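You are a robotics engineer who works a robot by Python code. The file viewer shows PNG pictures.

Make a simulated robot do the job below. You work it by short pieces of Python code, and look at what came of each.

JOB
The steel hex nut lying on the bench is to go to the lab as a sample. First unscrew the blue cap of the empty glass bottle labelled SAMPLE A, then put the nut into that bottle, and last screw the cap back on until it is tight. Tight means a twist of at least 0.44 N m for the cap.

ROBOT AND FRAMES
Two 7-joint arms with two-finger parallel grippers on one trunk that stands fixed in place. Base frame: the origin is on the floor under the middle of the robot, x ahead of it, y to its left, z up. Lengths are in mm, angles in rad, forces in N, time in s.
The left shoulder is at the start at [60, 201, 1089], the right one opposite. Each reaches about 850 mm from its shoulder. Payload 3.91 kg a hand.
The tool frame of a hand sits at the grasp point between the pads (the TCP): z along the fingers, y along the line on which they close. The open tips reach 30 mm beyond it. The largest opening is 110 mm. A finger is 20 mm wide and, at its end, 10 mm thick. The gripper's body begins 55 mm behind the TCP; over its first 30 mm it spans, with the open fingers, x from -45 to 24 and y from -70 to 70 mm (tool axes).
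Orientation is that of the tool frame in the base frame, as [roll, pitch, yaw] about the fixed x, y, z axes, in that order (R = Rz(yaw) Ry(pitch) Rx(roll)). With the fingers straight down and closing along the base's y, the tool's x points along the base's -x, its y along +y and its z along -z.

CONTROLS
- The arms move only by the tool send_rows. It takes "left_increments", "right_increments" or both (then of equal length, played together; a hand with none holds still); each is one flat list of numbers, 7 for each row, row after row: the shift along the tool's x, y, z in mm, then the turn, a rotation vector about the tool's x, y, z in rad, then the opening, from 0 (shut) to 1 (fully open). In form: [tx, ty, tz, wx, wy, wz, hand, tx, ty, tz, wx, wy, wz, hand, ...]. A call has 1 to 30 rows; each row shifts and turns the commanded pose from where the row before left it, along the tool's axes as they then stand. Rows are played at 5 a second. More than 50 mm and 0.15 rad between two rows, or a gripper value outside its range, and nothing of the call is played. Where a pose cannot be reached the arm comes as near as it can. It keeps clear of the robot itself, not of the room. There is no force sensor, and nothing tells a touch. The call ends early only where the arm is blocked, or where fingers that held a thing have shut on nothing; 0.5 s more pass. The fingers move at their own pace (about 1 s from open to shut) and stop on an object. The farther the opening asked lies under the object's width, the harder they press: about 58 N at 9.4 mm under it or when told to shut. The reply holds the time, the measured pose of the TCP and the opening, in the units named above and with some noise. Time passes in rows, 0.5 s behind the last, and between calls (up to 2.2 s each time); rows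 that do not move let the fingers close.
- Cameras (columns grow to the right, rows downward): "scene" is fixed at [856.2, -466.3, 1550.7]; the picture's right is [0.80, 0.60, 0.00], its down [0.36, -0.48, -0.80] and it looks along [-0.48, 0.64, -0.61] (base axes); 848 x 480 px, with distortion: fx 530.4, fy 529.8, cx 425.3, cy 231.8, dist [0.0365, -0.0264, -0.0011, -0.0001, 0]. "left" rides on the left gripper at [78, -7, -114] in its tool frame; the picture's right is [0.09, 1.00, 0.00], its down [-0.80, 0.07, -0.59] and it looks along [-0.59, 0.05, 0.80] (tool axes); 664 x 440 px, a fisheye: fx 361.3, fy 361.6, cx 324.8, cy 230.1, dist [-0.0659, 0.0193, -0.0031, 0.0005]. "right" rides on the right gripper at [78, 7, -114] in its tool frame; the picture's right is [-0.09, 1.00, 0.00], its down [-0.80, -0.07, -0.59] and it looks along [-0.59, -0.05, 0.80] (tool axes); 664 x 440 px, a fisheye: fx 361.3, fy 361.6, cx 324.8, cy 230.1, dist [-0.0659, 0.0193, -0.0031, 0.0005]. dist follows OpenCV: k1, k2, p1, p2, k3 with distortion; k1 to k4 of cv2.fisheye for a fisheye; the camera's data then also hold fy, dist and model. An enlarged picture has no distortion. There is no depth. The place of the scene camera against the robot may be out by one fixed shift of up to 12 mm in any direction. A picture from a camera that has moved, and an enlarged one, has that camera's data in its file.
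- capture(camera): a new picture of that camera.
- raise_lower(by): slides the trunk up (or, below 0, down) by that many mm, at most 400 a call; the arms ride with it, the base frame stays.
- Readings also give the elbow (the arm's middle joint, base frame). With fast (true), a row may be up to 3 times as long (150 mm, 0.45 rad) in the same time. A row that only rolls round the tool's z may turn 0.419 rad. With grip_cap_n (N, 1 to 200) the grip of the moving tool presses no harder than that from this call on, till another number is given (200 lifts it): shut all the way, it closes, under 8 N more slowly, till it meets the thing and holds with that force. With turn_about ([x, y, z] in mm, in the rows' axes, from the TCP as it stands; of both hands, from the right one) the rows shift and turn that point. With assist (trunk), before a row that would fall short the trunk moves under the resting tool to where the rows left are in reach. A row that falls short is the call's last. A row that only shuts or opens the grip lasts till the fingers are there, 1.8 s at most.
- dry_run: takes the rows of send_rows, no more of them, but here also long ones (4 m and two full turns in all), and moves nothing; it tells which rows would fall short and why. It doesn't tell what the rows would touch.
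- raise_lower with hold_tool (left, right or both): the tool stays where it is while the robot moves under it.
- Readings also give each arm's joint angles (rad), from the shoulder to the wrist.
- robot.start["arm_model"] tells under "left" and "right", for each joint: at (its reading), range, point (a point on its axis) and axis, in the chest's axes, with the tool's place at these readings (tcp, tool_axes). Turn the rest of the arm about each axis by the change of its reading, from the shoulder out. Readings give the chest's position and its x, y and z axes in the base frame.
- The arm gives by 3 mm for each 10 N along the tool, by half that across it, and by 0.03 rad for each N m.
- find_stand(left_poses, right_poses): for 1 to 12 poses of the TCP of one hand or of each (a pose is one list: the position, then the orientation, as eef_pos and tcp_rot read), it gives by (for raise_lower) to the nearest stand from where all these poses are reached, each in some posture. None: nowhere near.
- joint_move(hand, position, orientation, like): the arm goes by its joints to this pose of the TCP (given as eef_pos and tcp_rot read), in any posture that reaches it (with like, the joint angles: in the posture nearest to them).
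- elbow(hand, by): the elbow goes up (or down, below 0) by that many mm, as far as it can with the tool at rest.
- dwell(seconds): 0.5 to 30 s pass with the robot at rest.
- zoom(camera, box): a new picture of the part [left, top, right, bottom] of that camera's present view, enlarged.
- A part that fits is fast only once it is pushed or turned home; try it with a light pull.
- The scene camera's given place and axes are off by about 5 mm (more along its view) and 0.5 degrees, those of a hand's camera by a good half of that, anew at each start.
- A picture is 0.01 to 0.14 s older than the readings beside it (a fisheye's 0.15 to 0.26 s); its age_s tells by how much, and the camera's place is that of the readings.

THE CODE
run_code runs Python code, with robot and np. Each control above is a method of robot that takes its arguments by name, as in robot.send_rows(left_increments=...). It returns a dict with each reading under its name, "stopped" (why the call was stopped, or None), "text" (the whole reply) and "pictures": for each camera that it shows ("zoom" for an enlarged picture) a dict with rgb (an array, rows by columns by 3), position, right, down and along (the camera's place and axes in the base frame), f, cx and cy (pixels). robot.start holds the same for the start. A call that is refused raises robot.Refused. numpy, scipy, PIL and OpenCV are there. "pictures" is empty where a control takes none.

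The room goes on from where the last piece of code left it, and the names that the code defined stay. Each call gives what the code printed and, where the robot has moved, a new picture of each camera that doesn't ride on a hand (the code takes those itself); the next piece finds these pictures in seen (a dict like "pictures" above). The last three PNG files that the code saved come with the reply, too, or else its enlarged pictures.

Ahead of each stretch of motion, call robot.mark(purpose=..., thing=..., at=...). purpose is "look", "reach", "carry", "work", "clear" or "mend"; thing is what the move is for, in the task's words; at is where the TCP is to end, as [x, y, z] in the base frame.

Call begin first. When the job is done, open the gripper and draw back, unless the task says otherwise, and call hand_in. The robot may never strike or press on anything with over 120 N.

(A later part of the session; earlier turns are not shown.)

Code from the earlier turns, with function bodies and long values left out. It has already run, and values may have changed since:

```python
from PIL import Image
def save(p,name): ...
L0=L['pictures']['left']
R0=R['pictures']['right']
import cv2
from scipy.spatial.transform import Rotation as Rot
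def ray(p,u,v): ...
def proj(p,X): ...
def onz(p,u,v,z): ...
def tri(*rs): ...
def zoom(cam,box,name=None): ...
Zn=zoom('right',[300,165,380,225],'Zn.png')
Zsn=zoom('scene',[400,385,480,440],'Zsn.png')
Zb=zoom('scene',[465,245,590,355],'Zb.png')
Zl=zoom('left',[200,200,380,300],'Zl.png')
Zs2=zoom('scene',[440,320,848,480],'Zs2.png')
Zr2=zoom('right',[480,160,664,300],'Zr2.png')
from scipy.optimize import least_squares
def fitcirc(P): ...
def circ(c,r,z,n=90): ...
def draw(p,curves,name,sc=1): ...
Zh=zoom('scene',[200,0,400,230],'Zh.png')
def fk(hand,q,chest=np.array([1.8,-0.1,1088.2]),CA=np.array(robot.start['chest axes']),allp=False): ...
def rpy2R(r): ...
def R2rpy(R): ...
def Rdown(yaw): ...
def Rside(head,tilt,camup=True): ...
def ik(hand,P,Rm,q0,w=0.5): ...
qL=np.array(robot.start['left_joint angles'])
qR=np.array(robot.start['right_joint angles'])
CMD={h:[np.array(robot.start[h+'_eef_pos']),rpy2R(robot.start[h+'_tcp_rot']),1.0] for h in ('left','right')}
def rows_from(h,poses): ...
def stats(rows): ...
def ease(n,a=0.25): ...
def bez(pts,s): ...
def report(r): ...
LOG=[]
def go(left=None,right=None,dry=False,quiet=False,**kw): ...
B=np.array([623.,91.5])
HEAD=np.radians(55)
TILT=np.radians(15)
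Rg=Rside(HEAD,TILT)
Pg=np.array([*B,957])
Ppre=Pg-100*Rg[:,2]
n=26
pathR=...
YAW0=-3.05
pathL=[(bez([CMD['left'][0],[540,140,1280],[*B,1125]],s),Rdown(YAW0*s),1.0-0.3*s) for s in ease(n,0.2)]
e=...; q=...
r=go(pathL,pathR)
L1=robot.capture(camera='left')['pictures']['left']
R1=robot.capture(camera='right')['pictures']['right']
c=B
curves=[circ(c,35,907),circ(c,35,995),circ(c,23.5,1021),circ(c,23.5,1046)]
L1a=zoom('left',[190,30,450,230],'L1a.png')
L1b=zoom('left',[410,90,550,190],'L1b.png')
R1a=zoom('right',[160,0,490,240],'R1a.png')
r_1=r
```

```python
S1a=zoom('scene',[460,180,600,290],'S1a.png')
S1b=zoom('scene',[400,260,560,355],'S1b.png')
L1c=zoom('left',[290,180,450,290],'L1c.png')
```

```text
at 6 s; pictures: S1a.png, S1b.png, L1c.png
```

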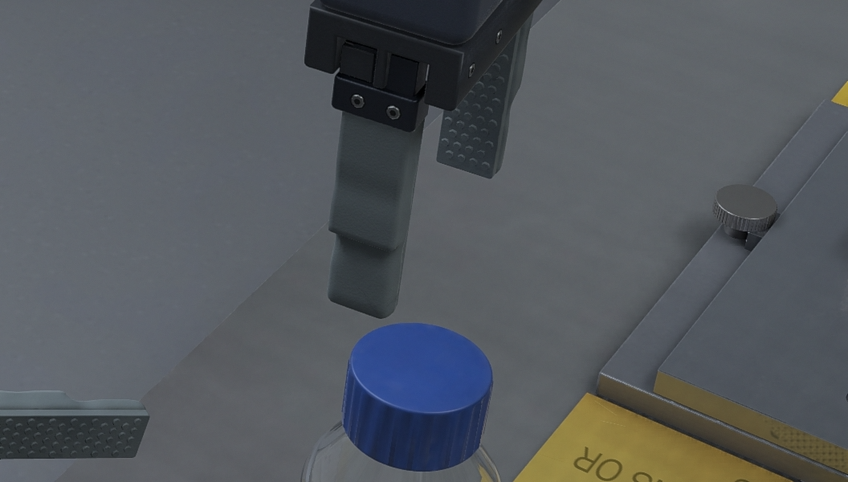

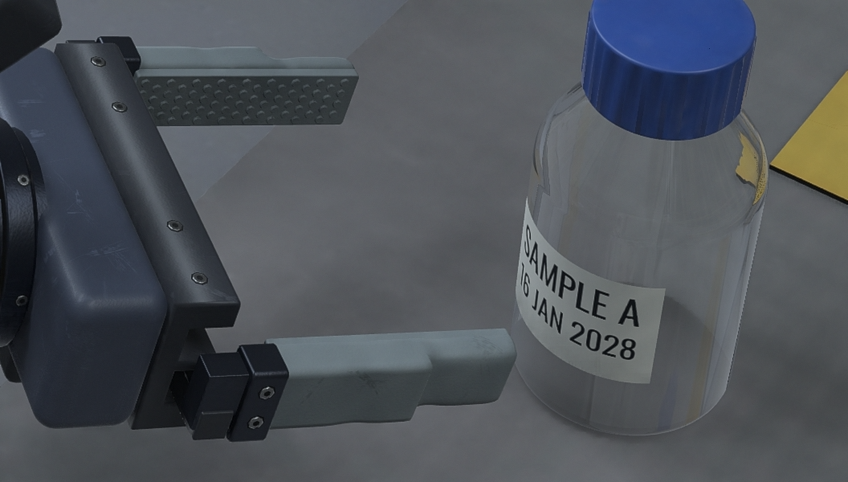

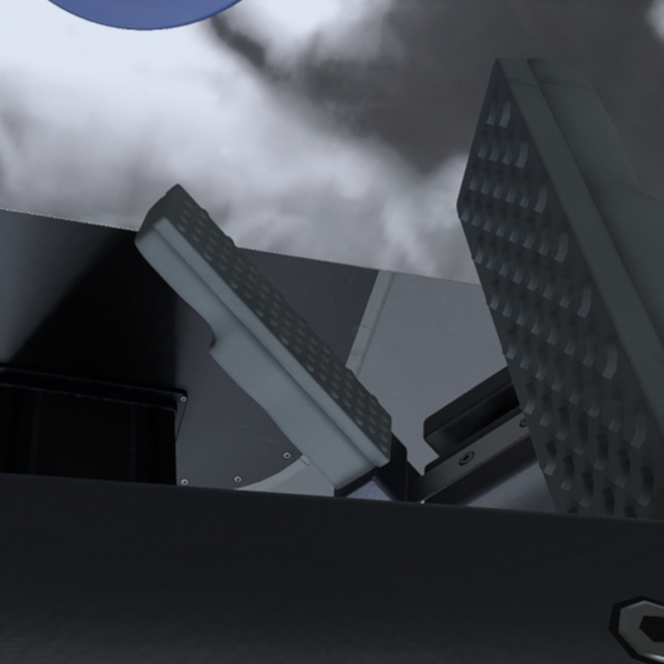

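```python
def pose(r,h): return np.array(r[h+'_eef_pos']),rpy2R(r[h+'_tcp_rot'])
def corr(p,d):
    A=np.stack([p['right'],p['down'],p['along']],1)
    A2=A@Rot.from_rotvec(d[3:]).as_matrix()
    q=dict(p);q['position']=np.array(p['position'])+A@d[:3];q['right'],q['down'],q['along']=A2.T
    return q
PL,RL=pose(r_1,'left');PR,RR=pose(r_1,'right')
# (cam, pic, uv, hand pose, sx, y)
fobs=[(1,L1a,(151,420),(PL,RL),1,-38.35),(1,L1a,(157,503),(PL,RL),-1,-38.35),(1,L1c,(497,58),(PL,RL),1,38.35),(1,L1c,(457,208),(PL,RL),-1,38.35),
(1,L1c,(163,217),(PR,RR),1,-55),(1,L1c,(178,184),(PR,RR),-1,-55),(1,L1b,(106,296),(PR,RR),1,55),
(2,R1a,(130,468),(PR,RR),1,-55),(2,R1a,(148,521),(PR,RR),-1,-55),(2,R1a,(520,436),(PR,RR),1,55),(2,R1a,(512,494),(PR,RR),-1,55),
(0,S1b,(358,76),(PR,RR),1,-55),(0,S1b,(342,123),(PR,RR),-1,-55),(0,S1a,(437,162),(PL,RL),-1,-38.35),(0,S1a,(491,178),(PL,RL),1,-38.35),
(0,Zh,(504,353),pose(robot.start,'right'),1,55),(0,Zh,(529,363),pose(robot.start,'right'),-1,55),
(0,Zh,(677,86),pose(robot.start,'left'),1,55),(0,Zh,(698,90),pose(robot.start,'left'),-1,55)]
pobs=[(0,Zsn,(397,224),0),(2,Zn,(321.5,362),0),(1,L1b,(412.5,351.5),0),
(0,Zb,(516.5,208),1),(1,Zl,(448,255),1),(2,Zr2,(119,261),1),(1,L1a,(79,186),1),(2,R1a,(233,393),1),
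(0,Zs2,(530,225),2),(2,R1a,(513,262),2),(0,S1a,(745,205),3),(2,Zr2,(407,268),3),(2,R1a,(104,241),3),(1,L1,(39,59.5),3),(1,L0,(433,252),3)]
cobs=[(0,Zb,uv) for uv in [(360,80),(375,52),(400,40),(425,38),(460,44),(490,63),(504,90)]]+\
[(1,L1a,uv) for uv in [(258.5,352),(270,396),(300,425),(348,439),(395,426),(425,397),(439,354)]]+\
[(2,R1a,uv) for uv in [(237,150),(260,127),(300,116),(340,113),(380,117),(402,131)]]
def unpack(x): return x[:18].reshape(3,6),x[18:30].reshape(4,3),x[30:34],x[34:37]
def resid(x):
    D,Pt,cp,fg=unpack(x);res=[]
    def rr(c,p,uv,X):
        o,d=ray(corr(p,D[c]),*uv); s=0.25+0.0012*np.linalg.norm(X-o)
        return list(np.cross(X-o,d)/s)
    for c,p,uv,(P,Rm),sx,y in fobs: res+=rr(c,p,uv,P+Rm@[sx*(10+fg[0]),y+np.sign(y)*fg[1],30+fg[2]])
    for c,p,uv,i in pobs: res+=rr(c,p,uv,Pt[i])
    for c,p,uv in cobs:
        X=onz(corr(p,D[c]),*uv,cp[2]);res.append((np.linalg.norm(X[:2]-cp[:2])-cp[3])/0.8)
    res+=list(D[0,:3]/8)+list(D[0,3:]/0.009)+list(D[1:,:3].ravel()/3)+list(D[1:,3:].ravel()/0.006)+list(fg/0.7)
    return np.array(res)
x0=np.r_[np.zeros(18),610,-115,915,624,197,906,870,197,906,630,415,930,624,92,1046,23.5,0,0,0]
s=least_squares(resid,x0,x_scale='jac');D,Pt,cp,fg=unpack(s.x)
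print(D,Pt,cp,fg,sep='\n');print(np.abs(s.fun).max(),s.cost);print(np.sqrt(np.diag(np.linalg.inv(s.jac.T@s.jac)))[18:])
print(s.fun.round(1))
c=cp[:2];zc=cp[2]+0.5
curves=[circ(c,34.5,zc-139),circ(c,34.5,zc-53),circ(c,cp[3],zc-25),circ(c,cp[3],zc-0.5)]
draw(corr(L1a,D[1]),curves,'a.png',1.5);draw(corr(R1a,D[2]),curves,'b.png',1.5);draw(corr(Zb,D[0]),curves,'c.png',1.5)
```

```text
[[ 0.664 13.207  0.805  0.007  0.004 -0.003]
 [ 1.177 -3.415  1.246 -0.009 -0.001 -0.002]
 [ 2.599  0.015  4.604  0.002  0.006  0.002]]
[[ 614.034 -112.374  908.97 ]
 [ 628.348  198.643  901.9  ]
 [ 869.996  200.57   899.488]
 [ 640.18   406.341  927.306]]
[ 629.73    91.359 1040.877   23.298]
[-0.501  0.894  1.091]
3.697144788466515 34.296185583580304
[0.695 0.668 1.146 0.499 0.681 0.931 1.664 1.679 1.445 0.749 1.281 1.184 0.41  0.382 0.489 0.282 0.167 0.252 0.388]
[ 0.  -0.2 -0.1 -0.1  0.3  0.1 -0.7  0.7  0.1 -0.7  1.8 -0.3 -0.2  0.4  0.1 -0.3  0.1  0.2  3.7 -3.2  0.2 -0.8 -0.3 -0.5  0.5 -0.5 -0.5 -0.5  0.4 -0.3 -0.
  0.   0.   0.4  0.3  0.1  0.6  0.1 -0.2 -0.1  0.7  1.   0.3  0.9  1.   0.7  1.   0.3  1.   0.5 -0.6 -0.5 -0.3  0.1  0.  -0.3 -0.7 -0.5 -0.9 -0.3  0.4 -0.1
  0.2 -0.3  0.6 -0.3  0.2 -0.3 -0.4  0.6  0.4  0.4 -0.5 -0.5 -0.7 -0.4  0.1  0.1  0.3  0.2  0.4  1.   0.1  0.1 -0.4  0.3 -0.3  0.1  0.3  0.3  0.4  0.2  0.6
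 -0.1  0.2  0.4 -0.3 -0.5 -0.4 -0.1 -0.5 -0.3  0.7 -0.7 -0.5 -0.6  0.  -0.3  0.3  0.1  0.3 -0.3 -0.2 -0.1  0.1  0.5  0.4  0.7  1.  -0.4 -1.1  0.1  0.1  1.7
  0.1  0.8  0.4 -0.3  0.4 -1.1  0.4  0.9  0.   1.5 -1.5 -0.2 -0.4  0.4  1.1  0.3 -0.7  1.3  1.6]
at 6 s; pictures: a.png, b.png, c.png
```

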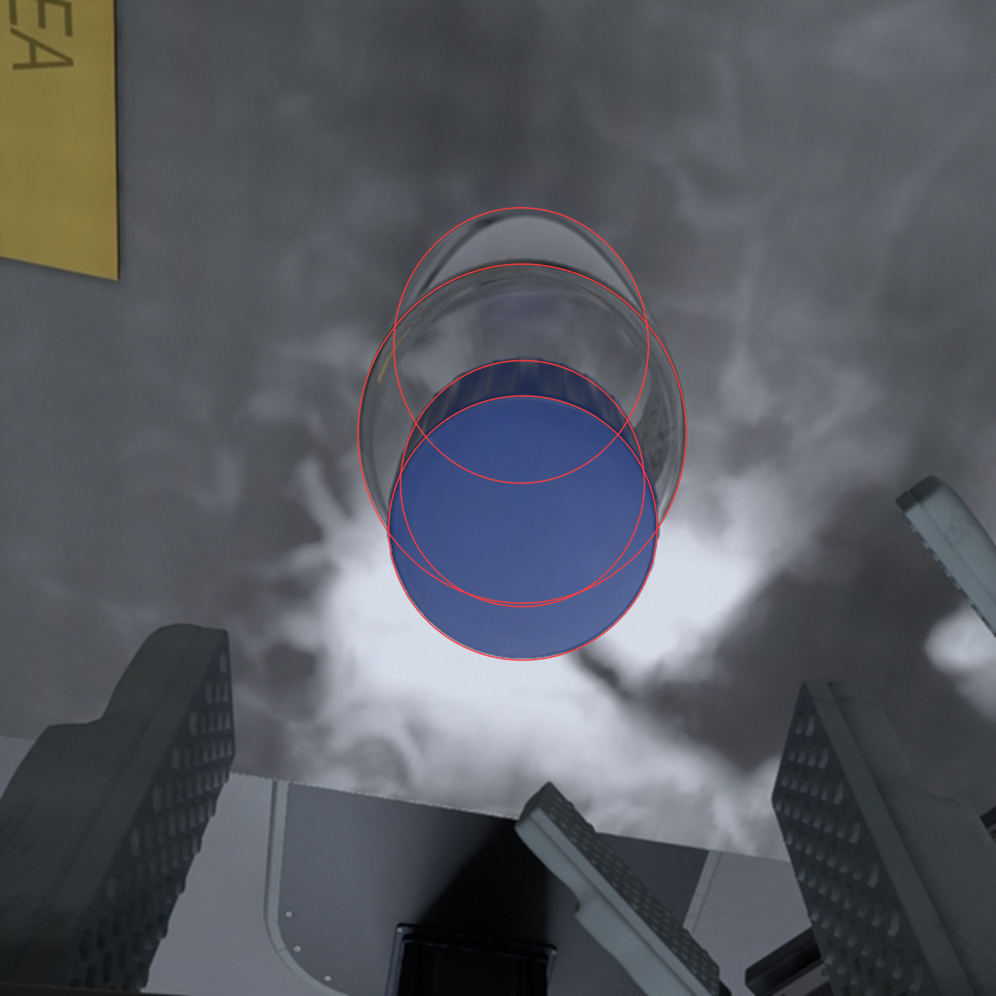

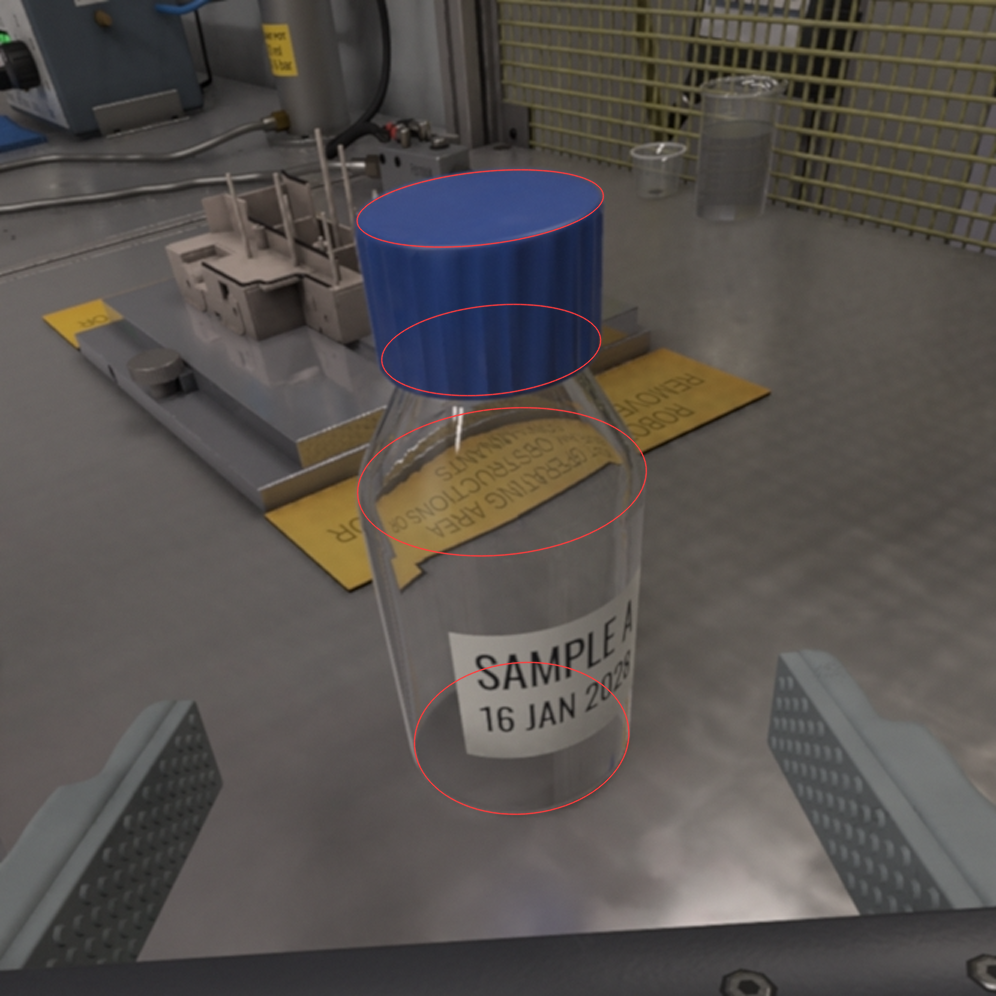

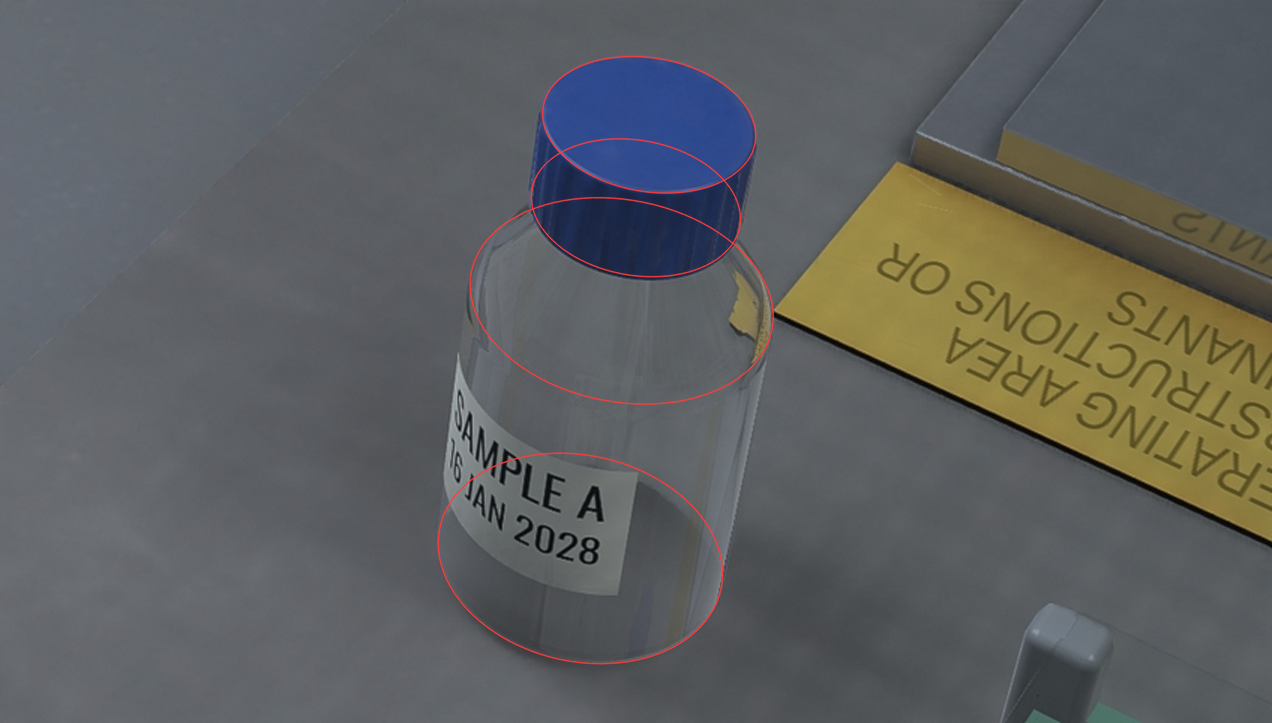

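```python
fobs.pop(6)
s=least_squares(resid,s.x,x_scale='jac');D,Pt,cp,fg=unpack(s.x);print(D,Pt,cp,fg,s.cost,sep='\n')
B=cp[:2].copy(); ZC=cp[2]+0.5
Pg=np.array([*B,954.])+[0.8,0.6,0]
ZG=ZC+7.5
n=9
pR=[(bez([CMD['right'][0],Pg-50*Rg[:,2],Pg],t),Rg,1.0) for t in ease(n,0.35)]
pL=[(bez([CMD['left'][0],[*B,1090],[*B,ZG]],t),Rdown(YAW0),0.7-0.08*t) for t in ease(n,0.35)]
robot.mark(purpose='reach',thing='glass bottle labelled SAMPLE A',at=[float(x) for x in Pg])
r=go(pL,pR)
r=go(None,[(Pg,Rg,0.68),(Pg,Rg,0.0)])
L2a=zoom('left',[200,110,450,300]);R2a=zoom('right',[160,0,490,240])
curves=[circ(B,34.5,ZC-139),circ(B,cp[3],ZC-25),circ(B,cp[3],ZC-0.5)]
draw(corr(L2a,D[1]),curves,'a.png',1.5);draw(corr(R2a,D[2]),curves,'b.png',1.5)
```

```text
[[ 2.478 12.704 -0.874  0.007  0.001 -0.003]
 [ 0.961 -3.035  1.275 -0.008  0.    -0.007]
 [ 2.6    0.535  4.096  0.003  0.006 -0.   ]]
[[ 614.65  -112.369  908.279]
 [ 627.984  199.167  901.469]
 [ 870.013  200.861  899.666]
 [ 639.071  407.057  927.093]]
[ 629.67    91.605 1040.886   23.358]
[-0.476  0.767  0.317]
17.386112925215585
{'left_increments': (9, np.float64(13.3), np.float64(0.0)), 'right_increments': (9, np.float64(18.3), np.float64(0.0))}
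left [ 627.3   92.3 1048. ] err [-2.4  0.7 -0.9] roterr [-0.003  0.002  0.003] open 69.9 q [-0.134, 1.012, 0.372, 0.801, -0.639, 1.518, -2.602] elb [343.5, 228.3, 1270.8]
right [630.3  92.8 955.2] err [-0.2  0.6  1.2] roterr [-0.001 -0.003 -0.002] open 109.9 q [-0.045, 1.136, 0.246, 1.489, 2.086, 0.525, 0.143] elb [362.2, -236.5, 1229.9]
t 8.7 stopped None chest [3.5, 0.1, 1088.3]
{'right_increments': (2, np.float64(0.0), np.float64(0.0))}
left [ 627.3   92.1 1048.3] err [-2.4  0.5 -0.6] roterr [-0.003  0.002  0.003] open 69.9 q [-0.134, 1.012, 0.374, 0.799, -0.639, 1.518, -2.602] elb [343.5, 228.3, 1270.8]
right [630.7  92.3 955.4] err [0.2 0.1 1.4] roterr [ 0.001 -0.004 -0.   ] open 68.9 q [-0.045, 1.136, 0.246, 1.487, 2.082, 0.524, 0.147] elb [362.2, -236.5, 1229.9]
t 10.2 stopped None chest [3.4, -0.0, 1088.3]
at 10 s; pictures: scene, a.png, b.png
```

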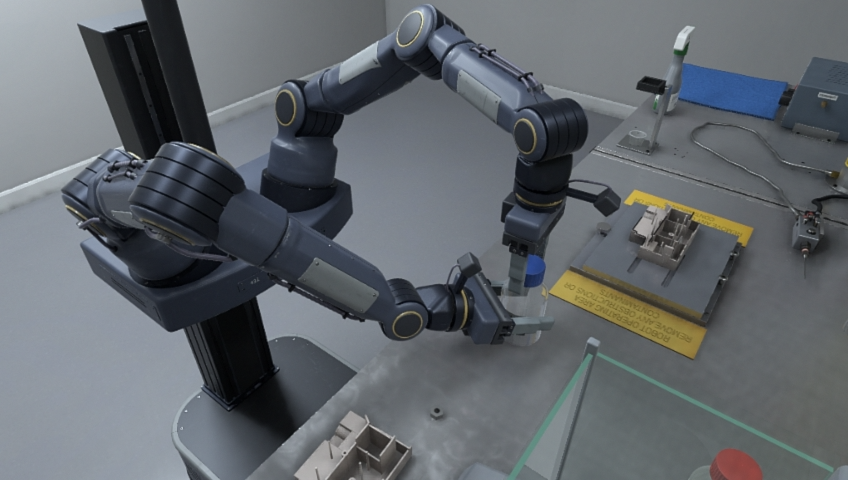

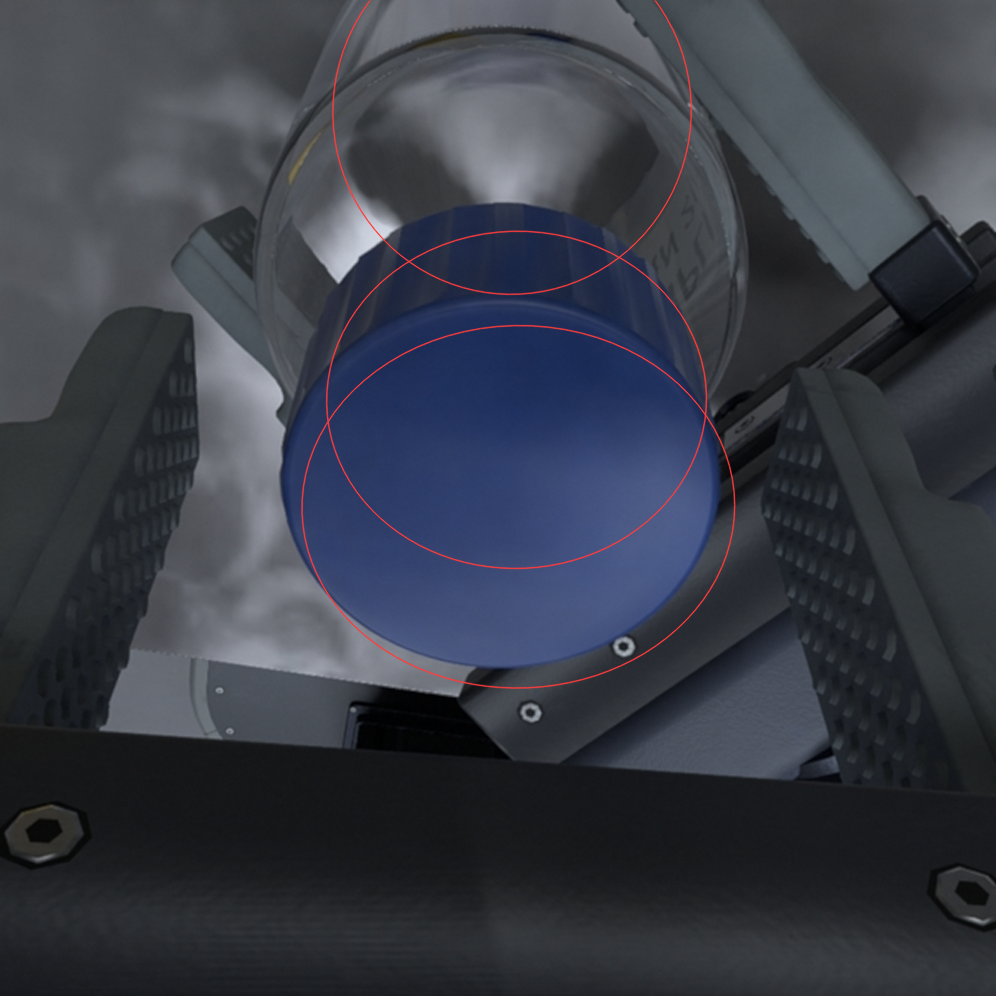

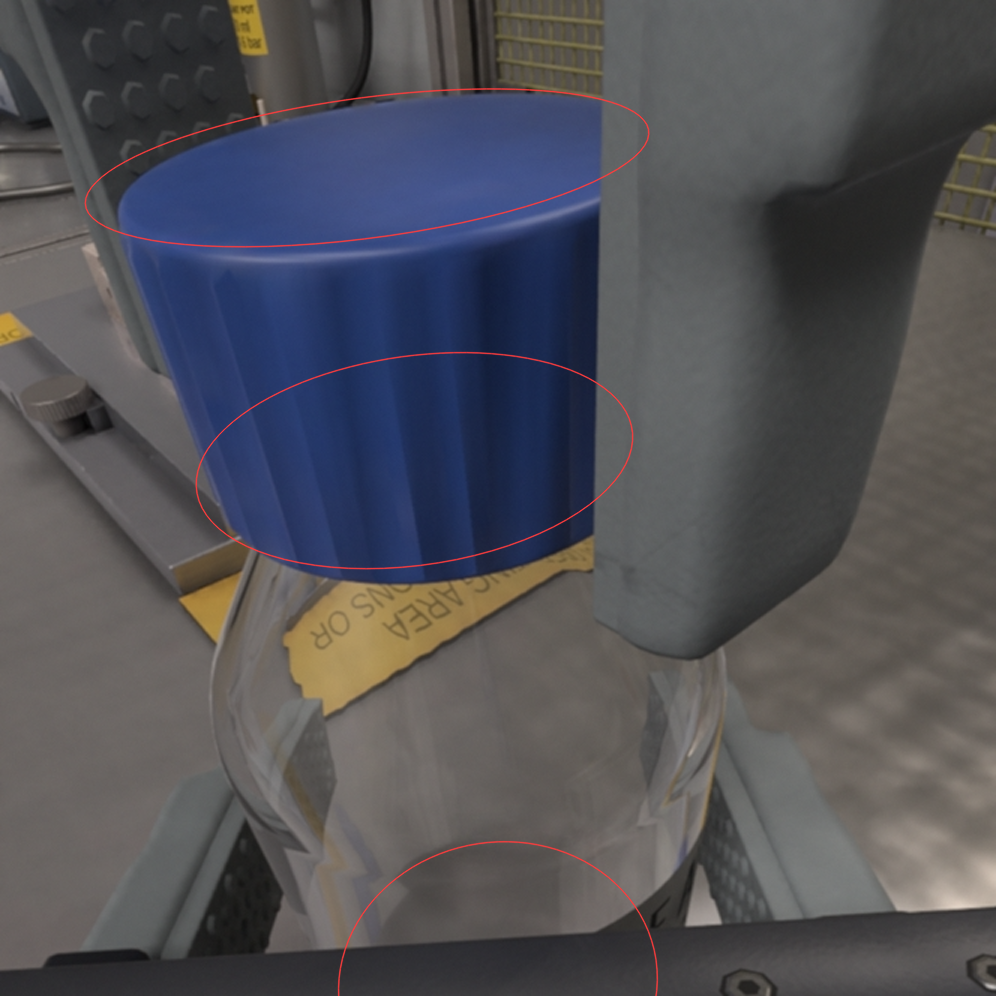

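```python
r_2=r
Zb2=zoom('scene',[465,245,590,355])
draw(corr(Zb2,D[0]),curves,'a.png',1.5)
PL,RL=pose(r,'left')
p=corr(L2a,D[1])
def blue_contour(p,th=18):
    im=cv2.GaussianBlur(p['rgb'],(0,0),1).astype(int)
    m=((im[...,2]-np.maximum(im[...,0],im[...,1]))>th).astype(np.uint8)
    cs,_=cv2.findContours(m,cv2.RETR_EXTERNAL,cv2.CHAIN_APPROX_NONE)
    return max(cs,key=cv2.contourArea)[:,0]
pts=np.array([(282,485),(296,548),(340,610),(420,656),(510,667),(600,647),(670,596),(707,540),(719,480),(500,301),(400,321),(620,333)])/1.5
for z in (1039,1040,1041,1042):
    cc,e=fitcirc([onz(p,*uv,z) for uv in pts]);print(z,cc,e,RL.T@(np.r_[cc[:2],z]-PL))
for uv in np.array([(191,314),(200,445),(797,369),(761,503)])/1.5:
    print(RL.T@(onz(p,*uv,PL[2]-30.3)-PL))
```

```text
1039 [630.824  93.835  23.518] 0.29857085902424174 [ 3.691 -1.417  9.289]
1040 [631.456  93.953  23.322] 0.29607996193738373 [ 4.33  -1.472  8.288]
1041 [632.089  94.071  23.126] 0.2935890648264312 [ 4.969 -1.526  7.286]
1042 [632.721  94.189  22.929] 0.2910981675509774 [ 5.607 -1.581  6.285]
[ 12.766 -38.319  30.175]
[ -4.772 -38.063  30.211]
[12.443 33.307 30.362]
[-6.599 33.082 30.399]
at 10 s; pictures: a.png
```

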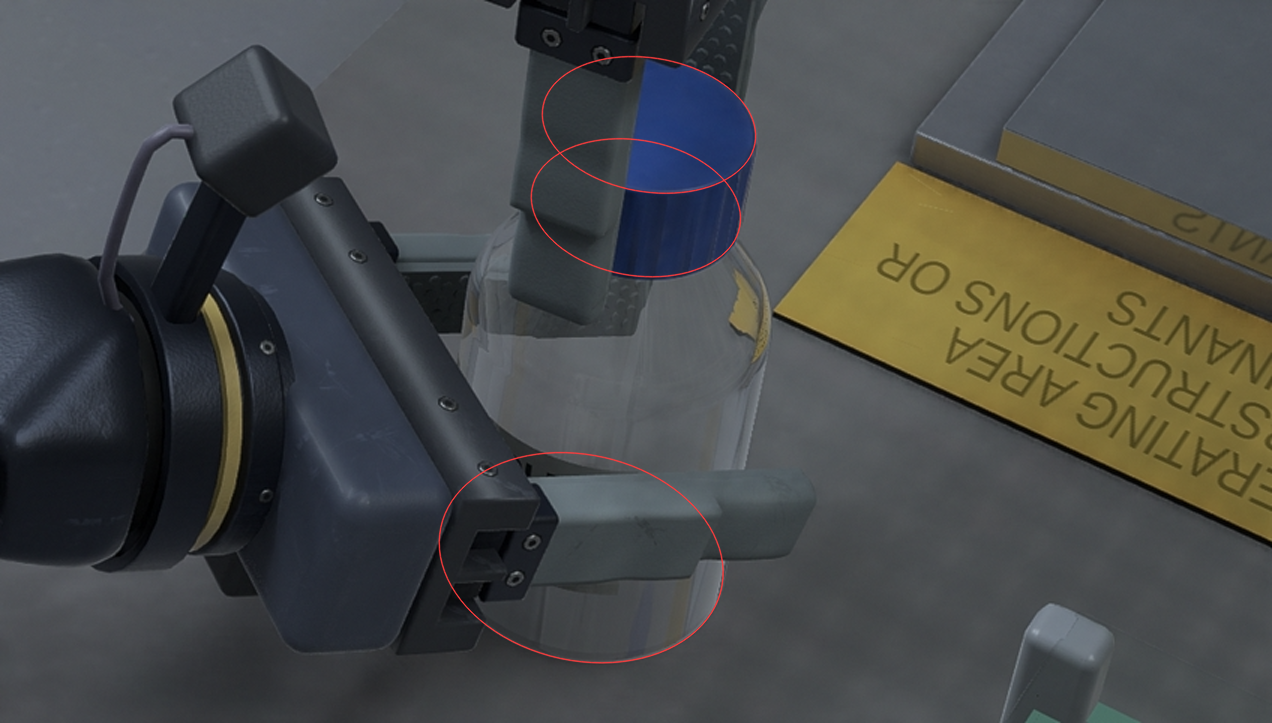

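```python
def intool(p,r,h):
    P,Rm=pose(r,h); return Rm.T@(p['position']-P),Rm.T@p['right'],Rm.T@p['along']
for p_,r_,h in [(L0,robot.start,'left'),(L1,r_1,'left'),(L1a,r_1,'left'),(L2a,r_2,'left'),(R0,robot.start,'right'),(R1a,r_1,'right'),(R2a,r_2,'right')]:
    print(h,*intool(p_,r_,h),p_['f'],p_['cx'],p_['cy'],p_['rgb'].shape)
P1,Rm1=pose(r_1,'left')
for uv in [(151,420),(157,503),(535,455),(514,535)]:
    print(Rm1.T@(onz(corr(L1a,D[1]),*uv,P1[2]-30.3)-P1))
L2=robot.capture(camera='left')['pictures']['left']
L2b=zoom('left',[190,30,450,230],'L2b.png')
print(*intool(L2,r_2,'left'));print(*intool(L2b,r_2,'left'),L2b['f'],L2b['cx'],L2b['cy'])
Image.fromarray(np.vstack([L1['rgb'],L2['rgb']])).save('a.png')
```

```text
left [  79.503   -5.834 -113.691] [ 0.087  0.996 -0.003] [-0.591  0.054  0.805] 361.3 324.8 230.1 (440, 664, 3)
left [  74.992   -7.115 -113.679] [ 0.089  0.996 -0.003] [-0.591  0.055  0.805] 361.3 324.8 230.1 (440, 664, 3)
left [  74.992   -7.115 -113.679] [ 0.089  0.996 -0.003] [-0.591  0.055  0.805] 756.0 345.7 588.5 (664, 664, 3)
left [  78.489   -8.78  -113.58 ] [0.086 0.996 0.002] [-0.593  0.05   0.803] 869.6 331.3 401.4 (664, 664, 3)
right [  79.745    6.694 -113.678] [-0.09   0.996 -0.   ] [-0.594 -0.053  0.803] 361.3 324.8 230.1 (440, 664, 3)
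right [  79.196    5.55  -113.89 ] [-0.089  0.996 -0.   ] [-0.592 -0.052  0.804] 539.6 331.4 555.3 (664, 664, 3)
right [  78.884    7.189 -114.989] [-0.088  0.996 -0.003] [-0.594 -0.05   0.803] 539.6 331.4 555.3 (664, 664, 3)
[  9.615 -39.217  30.267]
[ -9.593 -39.077  30.286]
[ 9.283 39.099 30.314]
[-10.37   39.242  30.334]
[  78.489   -8.78  -113.58 ] [0.086 0.996 0.002] [-0.593  0.05   0.803]
[  78.489   -8.78  -113.58 ] [0.086 0.996 0.002] [-0.593  0.05   0.803] 756.0 345.7 588.5
at 10 s; pictures: L2b.png, a.png
```

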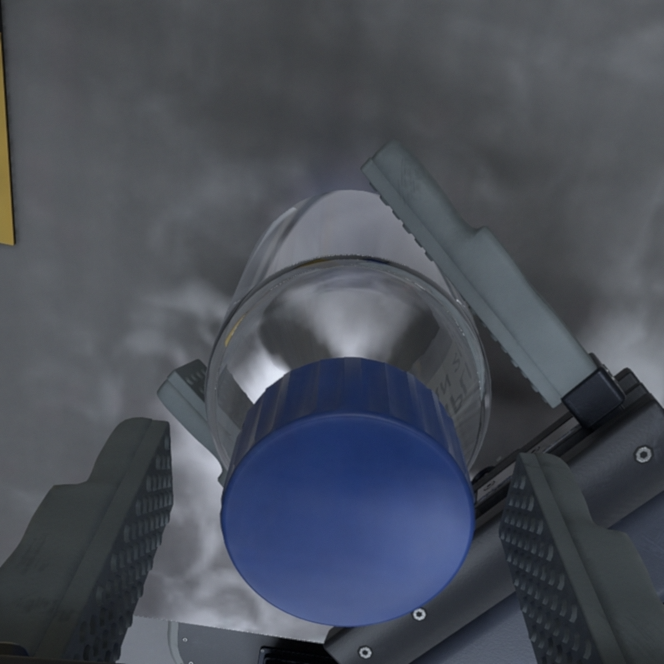

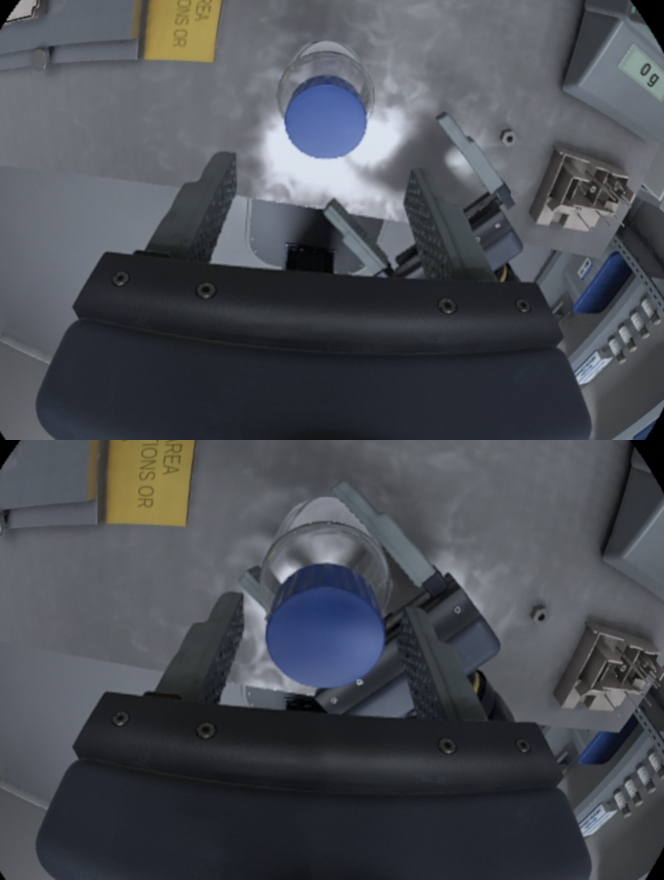

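```python
TC={}
for h,p_,d in (('left',L1a,D[1]),('right',R1a,D[2])):
    P,Rm=pose(r_1,h);q=corr(p_,d)
    TC[h]=dict(position=Rm.T@(q['position']-P),right=Rm.T@q['right'],down=Rm.T@q['down'],along=Rm.T@q['along'])
def toolcam(p,h,P=np.zeros(3),Rm=np.eye(3)):
    q=dict(p)
    for k in ('right','down','along'): q[k]=Rm@TC[h][k]
    q['position']=P+Rm@TC[h]['position'];return q
print(TC)
BL=B+[1.2,-0.8]
robot.mark(purpose='work',thing='blue cap',at=[float(BL[0]),float(BL[1]),float(ZG)])
P0=np.array([*BL,ZG])
r=go([(P0,Rdown(YAW0),0.5),(P0,Rdown(YAW0),0.0)])
r_3=r
L3=zoom('left',[200,110,450,300],'L3.png')
K=4/(2*np.pi)
def screw(a,dz=0): return (np.array([*BL,ZG+K*a+dz]),Rdown(YAW0+a),0.0)
r=go([screw(a) for a in (0.04,0.12,0.24,0.40,0.58,0.76,0.88)])
r_4=r
L4=zoom('left',[200,110,450,300],'L4.png');R4=zoom('right',[160,0,490,240],'R4.png')
```

```text
{'left': {'position': array([  76.756,   -6.299, -110.854]), 'right': array([0.094, 0.996, 0.001]), 'down': array([-0.796,  0.076, -0.6  ]), 'along': array([-0.597,  0.056,  0.8  ])}, 'right': {'position': array([  76.112,    7.886, -110.915]), 'right': array([-0.084,  0.996, -0.005]), 'down': array([-0.803, -0.071, -0.592]), 'along': array([-0.59 , -0.046,  0.806])}}
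{'left_increments': (2, np.float64(1.4), np.float64(0.0))}
left [ 629.    91.3 1047.1] err [-1.9  0.5 -1.8] roterr [ 0.004 -0.001  0.002] open 45.0 q [-0.14, 1.016, 0.37, 0.792, -0.644, 1.52, -2.602] elb [344.1, 222.3, 1272.4]
right [630.5  92.6 955.4] err [0.  0.4 1.4] roterr [ 0.001 -0.004 -0.001] open 68.9 q [-0.045, 1.134, 0.246, 1.487, 2.082, 0.524, 0.147] elb [362.2, -236.5, 1229.9]
t 11.4 stopped None chest [3.4, -0.0, 1088.3]
{'left_increments': (7, np.float64(0.1), np.float64(0.18))}
left [ 629.2   91.  1047.6] err [-1.7  0.2 -1.8] roterr [ 0.001  0.003 -0.004] open 45.0 q [-0.19, 1.005, 0.234, 0.784, -0.531, 1.499, -1.768] elb [339.1, 211.4, 1277.0]
right [630.4  92.7 955.4] err [-0.1  0.5  1.4] roterr [ 0.001 -0.004  0.002] open 68.9 q [-0.044, 1.136, 0.248, 1.485, 2.077, 0.522, 0.15] elb [366.9, -236.4, 1225.5]
t 13.2 stopped None chest [3.3, -0.0, 1088.3]
at 13 s; pictures: scene, L3.png, L4.png, R4.png
```

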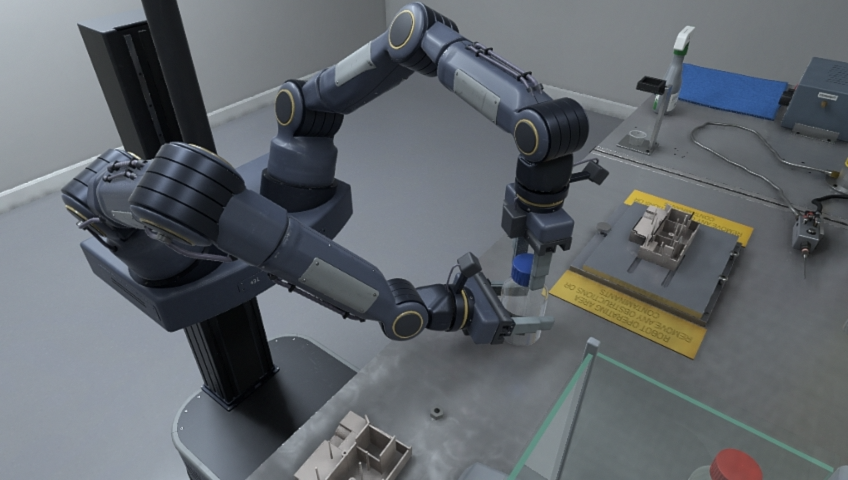

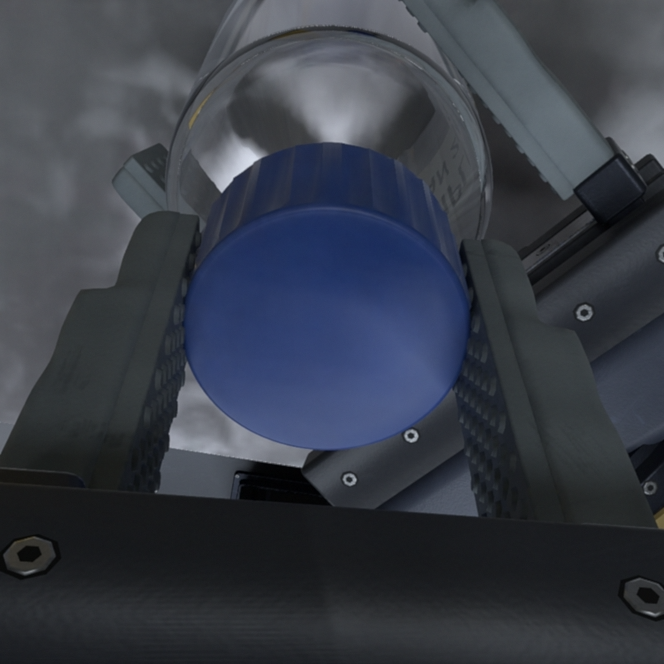

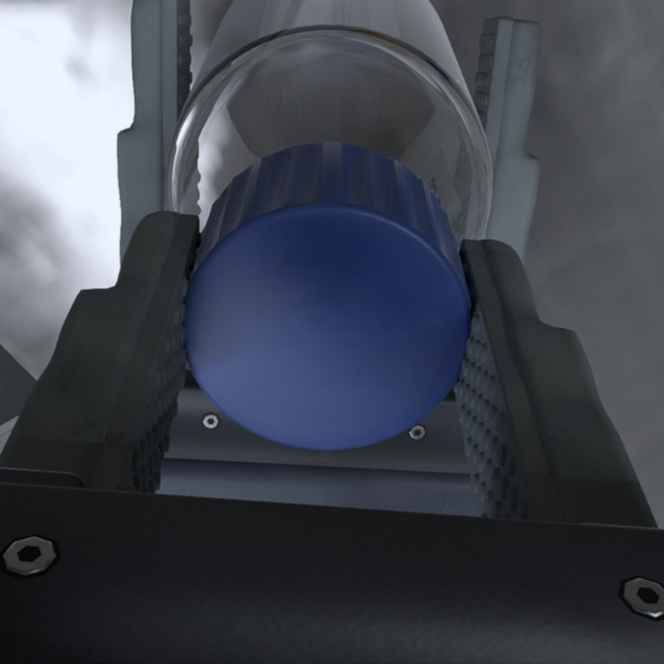

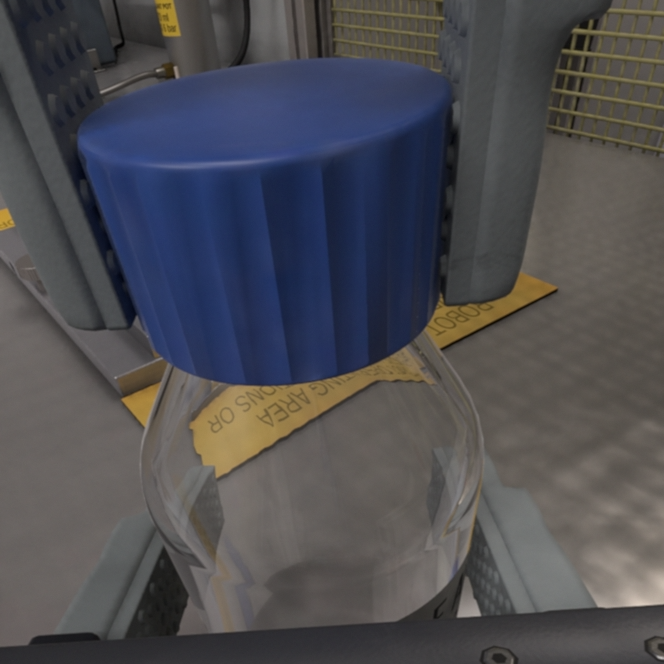

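```python
A1=5.4
aa=0.88+(A1-0.88)*ease(16,0.15)
path=[screw(a) for a in aa]
d=go(path,dry=True)
if 'every row' in d['text']:
    r=go(path); r_5=r
    L5=zoom('left',[200,110,450,300],'L5.png');R5=zoom('right',[160,0,490,240],'R5.png');Zb5=zoom('scene',[465,245,590,355],'Zb5.png')
```

```text
{'left_increments': (16, np.float64(0.2), np.float64(0.332))}
every row is in reach
{'left_increments': (16, np.float64(0.2), np.float64(0.332))}
left [ 628.2   91.5 1051.6] err [-2.7  0.7 -0.7] roterr [ 0.004 -0.001 -0.   ] open 45.0 q [-0.473, 1.038, -0.541, 0.784, 0.112, 1.447, 2.494] elb [319.2, 135.8, 1294.7]
right [629.9  91.7 955.2] err [-0.6 -0.5  1.2] roterr [ 0.001 -0.002  0.002] open 68.9 q [-0.044, 1.136, 0.248, 1.485, 2.075, 0.524, 0.152] elb [366.9, -236.4, 1225.5]
t 16.7 stopped None chest [2.9, -0.1, 1088.3]
at 17 s; pictures: scene, L5.png, R5.png, Zb5.png
```

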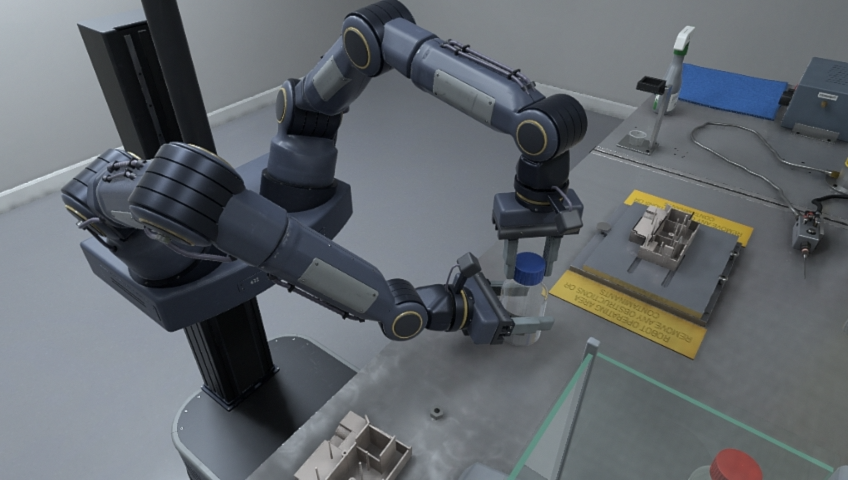

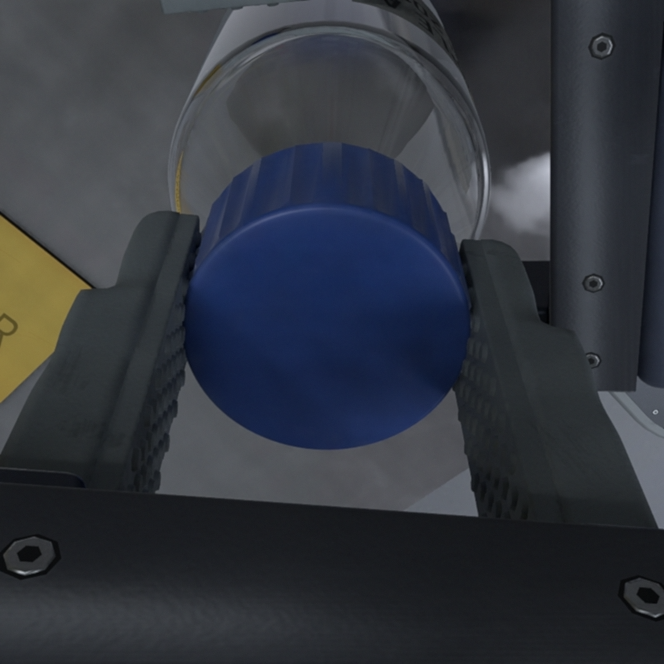

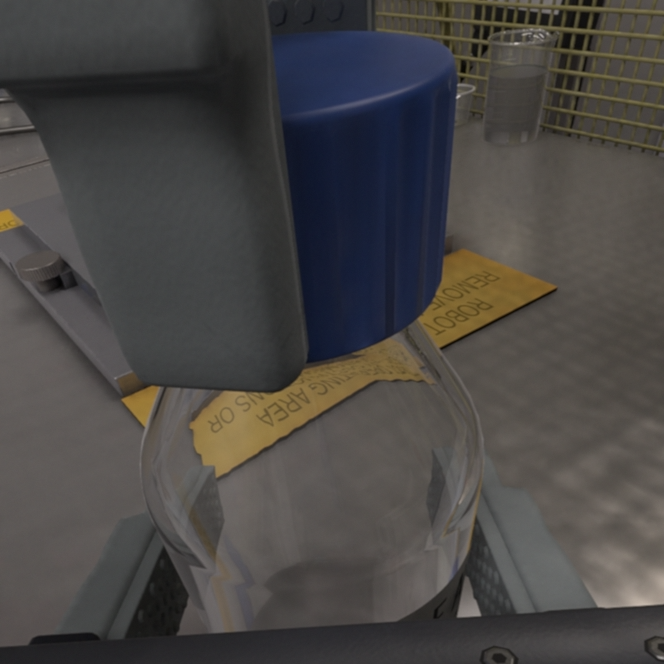

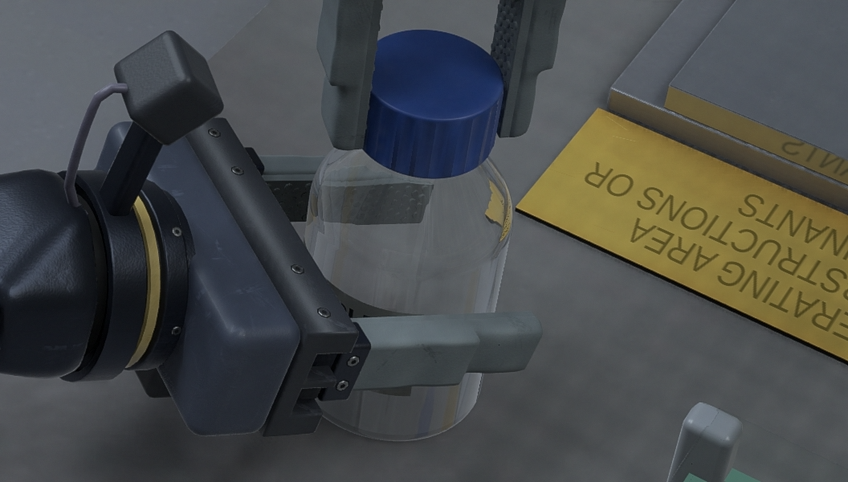

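```python
r=go([screw(A1,2),screw(A1,5)]); r_6=r
R6=zoom('right',[160,0,490,240],'R6.png');Zb6=zoom('scene',[465,245,590,355],'Zb6.png')
```

```text
{'left_increments': (2, np.float64(3.0), np.float64(0.0))}
left [ 629.6   91.1 1052. ] err [-1.3  0.3 -5.3] roterr [ 0.004 -0.001 -0.001] open 45.0 q [-0.475, 1.037, -0.541, 0.784, 0.11, 1.449, 2.494] elb [319.2, 135.8, 1294.7]
right [629.8  93.  957.3] err [-0.7  0.8  3.3] roterr [ 0.002 -0.002 -0.001] open 68.9 q [-0.044, 1.133, 0.248, 1.489, 2.082, 0.524, 0.148] elb [367.3, -238.2, 1231.3]
t 17.5 stopped None chest [3.6, -0.1, 1088.2]
at 17 s; pictures: scene, R6.png, Zb6.png
```

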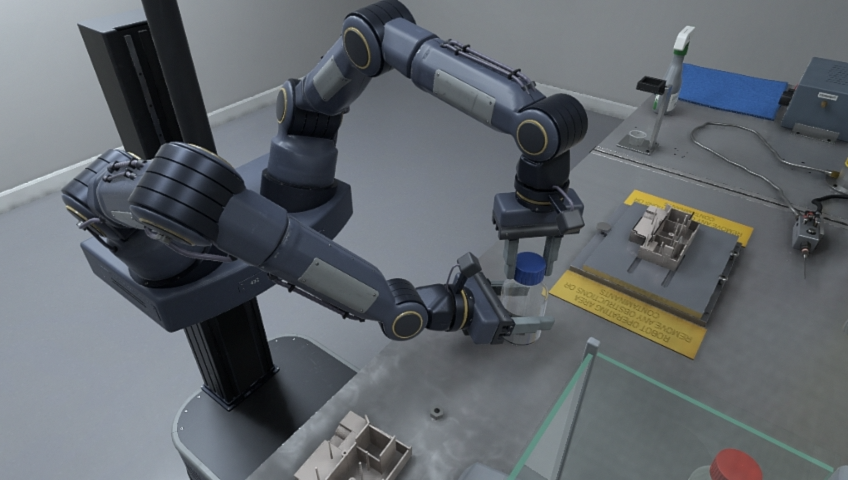

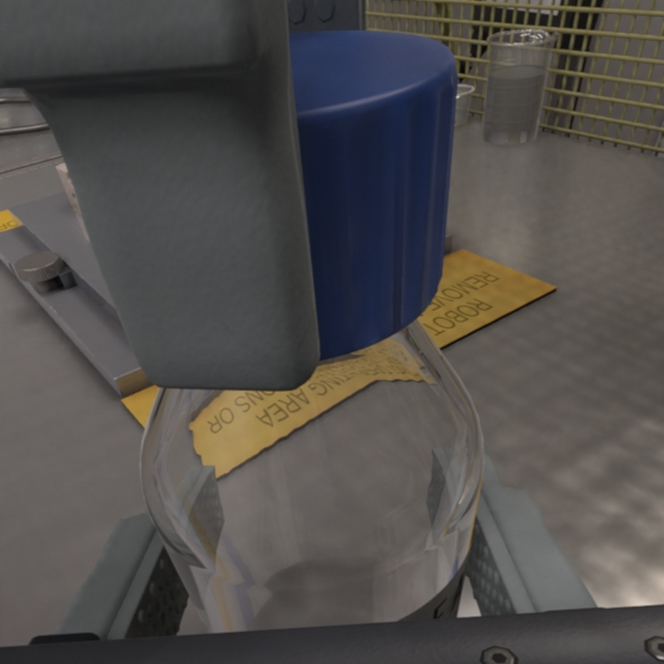

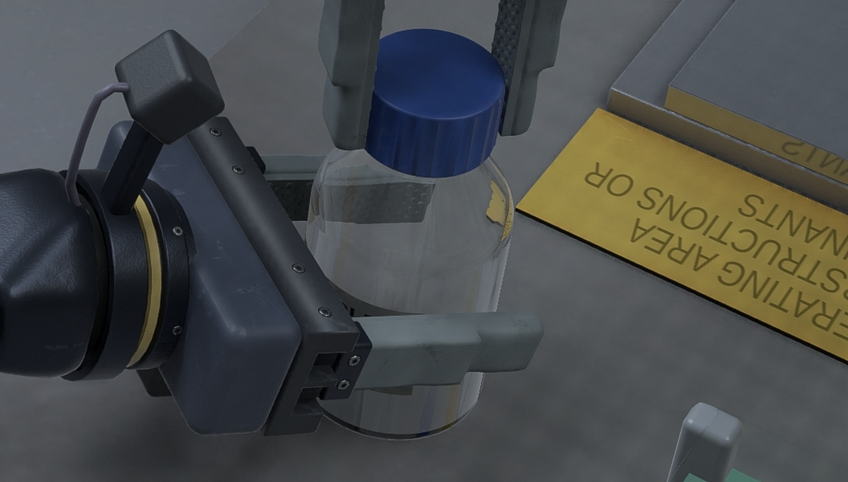

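```python
d=go([screw(A1+0.1*i,2) for i in range(1,16)],dry=True)
```

```text
{'left_increments': (15, np.float64(2.9), np.float64(0.1))}
left hand would fall short: row 10, 11, 12, 13, 14, 15 (row 10: joint 7 at its end (1 is at the shoulder); short by 0.0 mm and 0.087 rad; another posture of the arm reaches the last pose; with assist the robot looks for a place from which the rows are in reach)
at 17 s; pictures: scene
```

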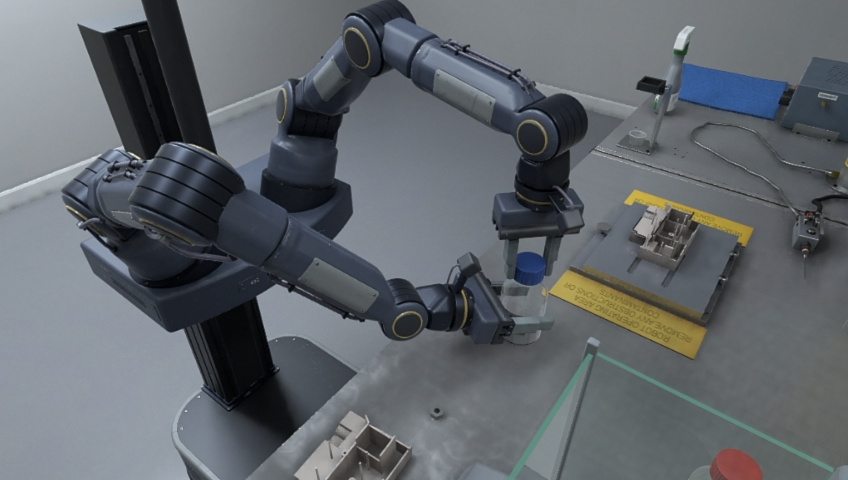

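```python
A2=6.2
r=go([screw(a,3) for a in (5.5,5.68,5.86,6.0,6.12,6.2)]); r_7=r
R7=zoom('right',[160,0,490,240],'R7.png');Zb7=zoom('scene',[465,245,590,355],'Zb7.png')
```

```text
{'left_increments': (6, np.float64(1.9), np.float64(0.18))}
left [ 629.5   90.6 1052.4] err [-1.4 -0.2 -3.4] roterr [ 0.003  0.001 -0.   ] open 45.0 q [-0.658, 1.297, -1.433, 0.782, 0.932, 1.621, 3.004] elb [317.0, 46.0, 1243.2]
right [629.7  92.5 957.1] err [-0.8  0.3  3.1] roterr [-0.    -0.002 -0.   ] open 68.9 q [-0.044, 1.133, 0.248, 1.489, 2.079, 0.522, 0.15] elb [367.3, -238.2, 1231.3]
t 19.1 stopped None chest [3.6, -0.3, 1088.6]
at 19 s; pictures: scene, R7.png, Zb7.png
```

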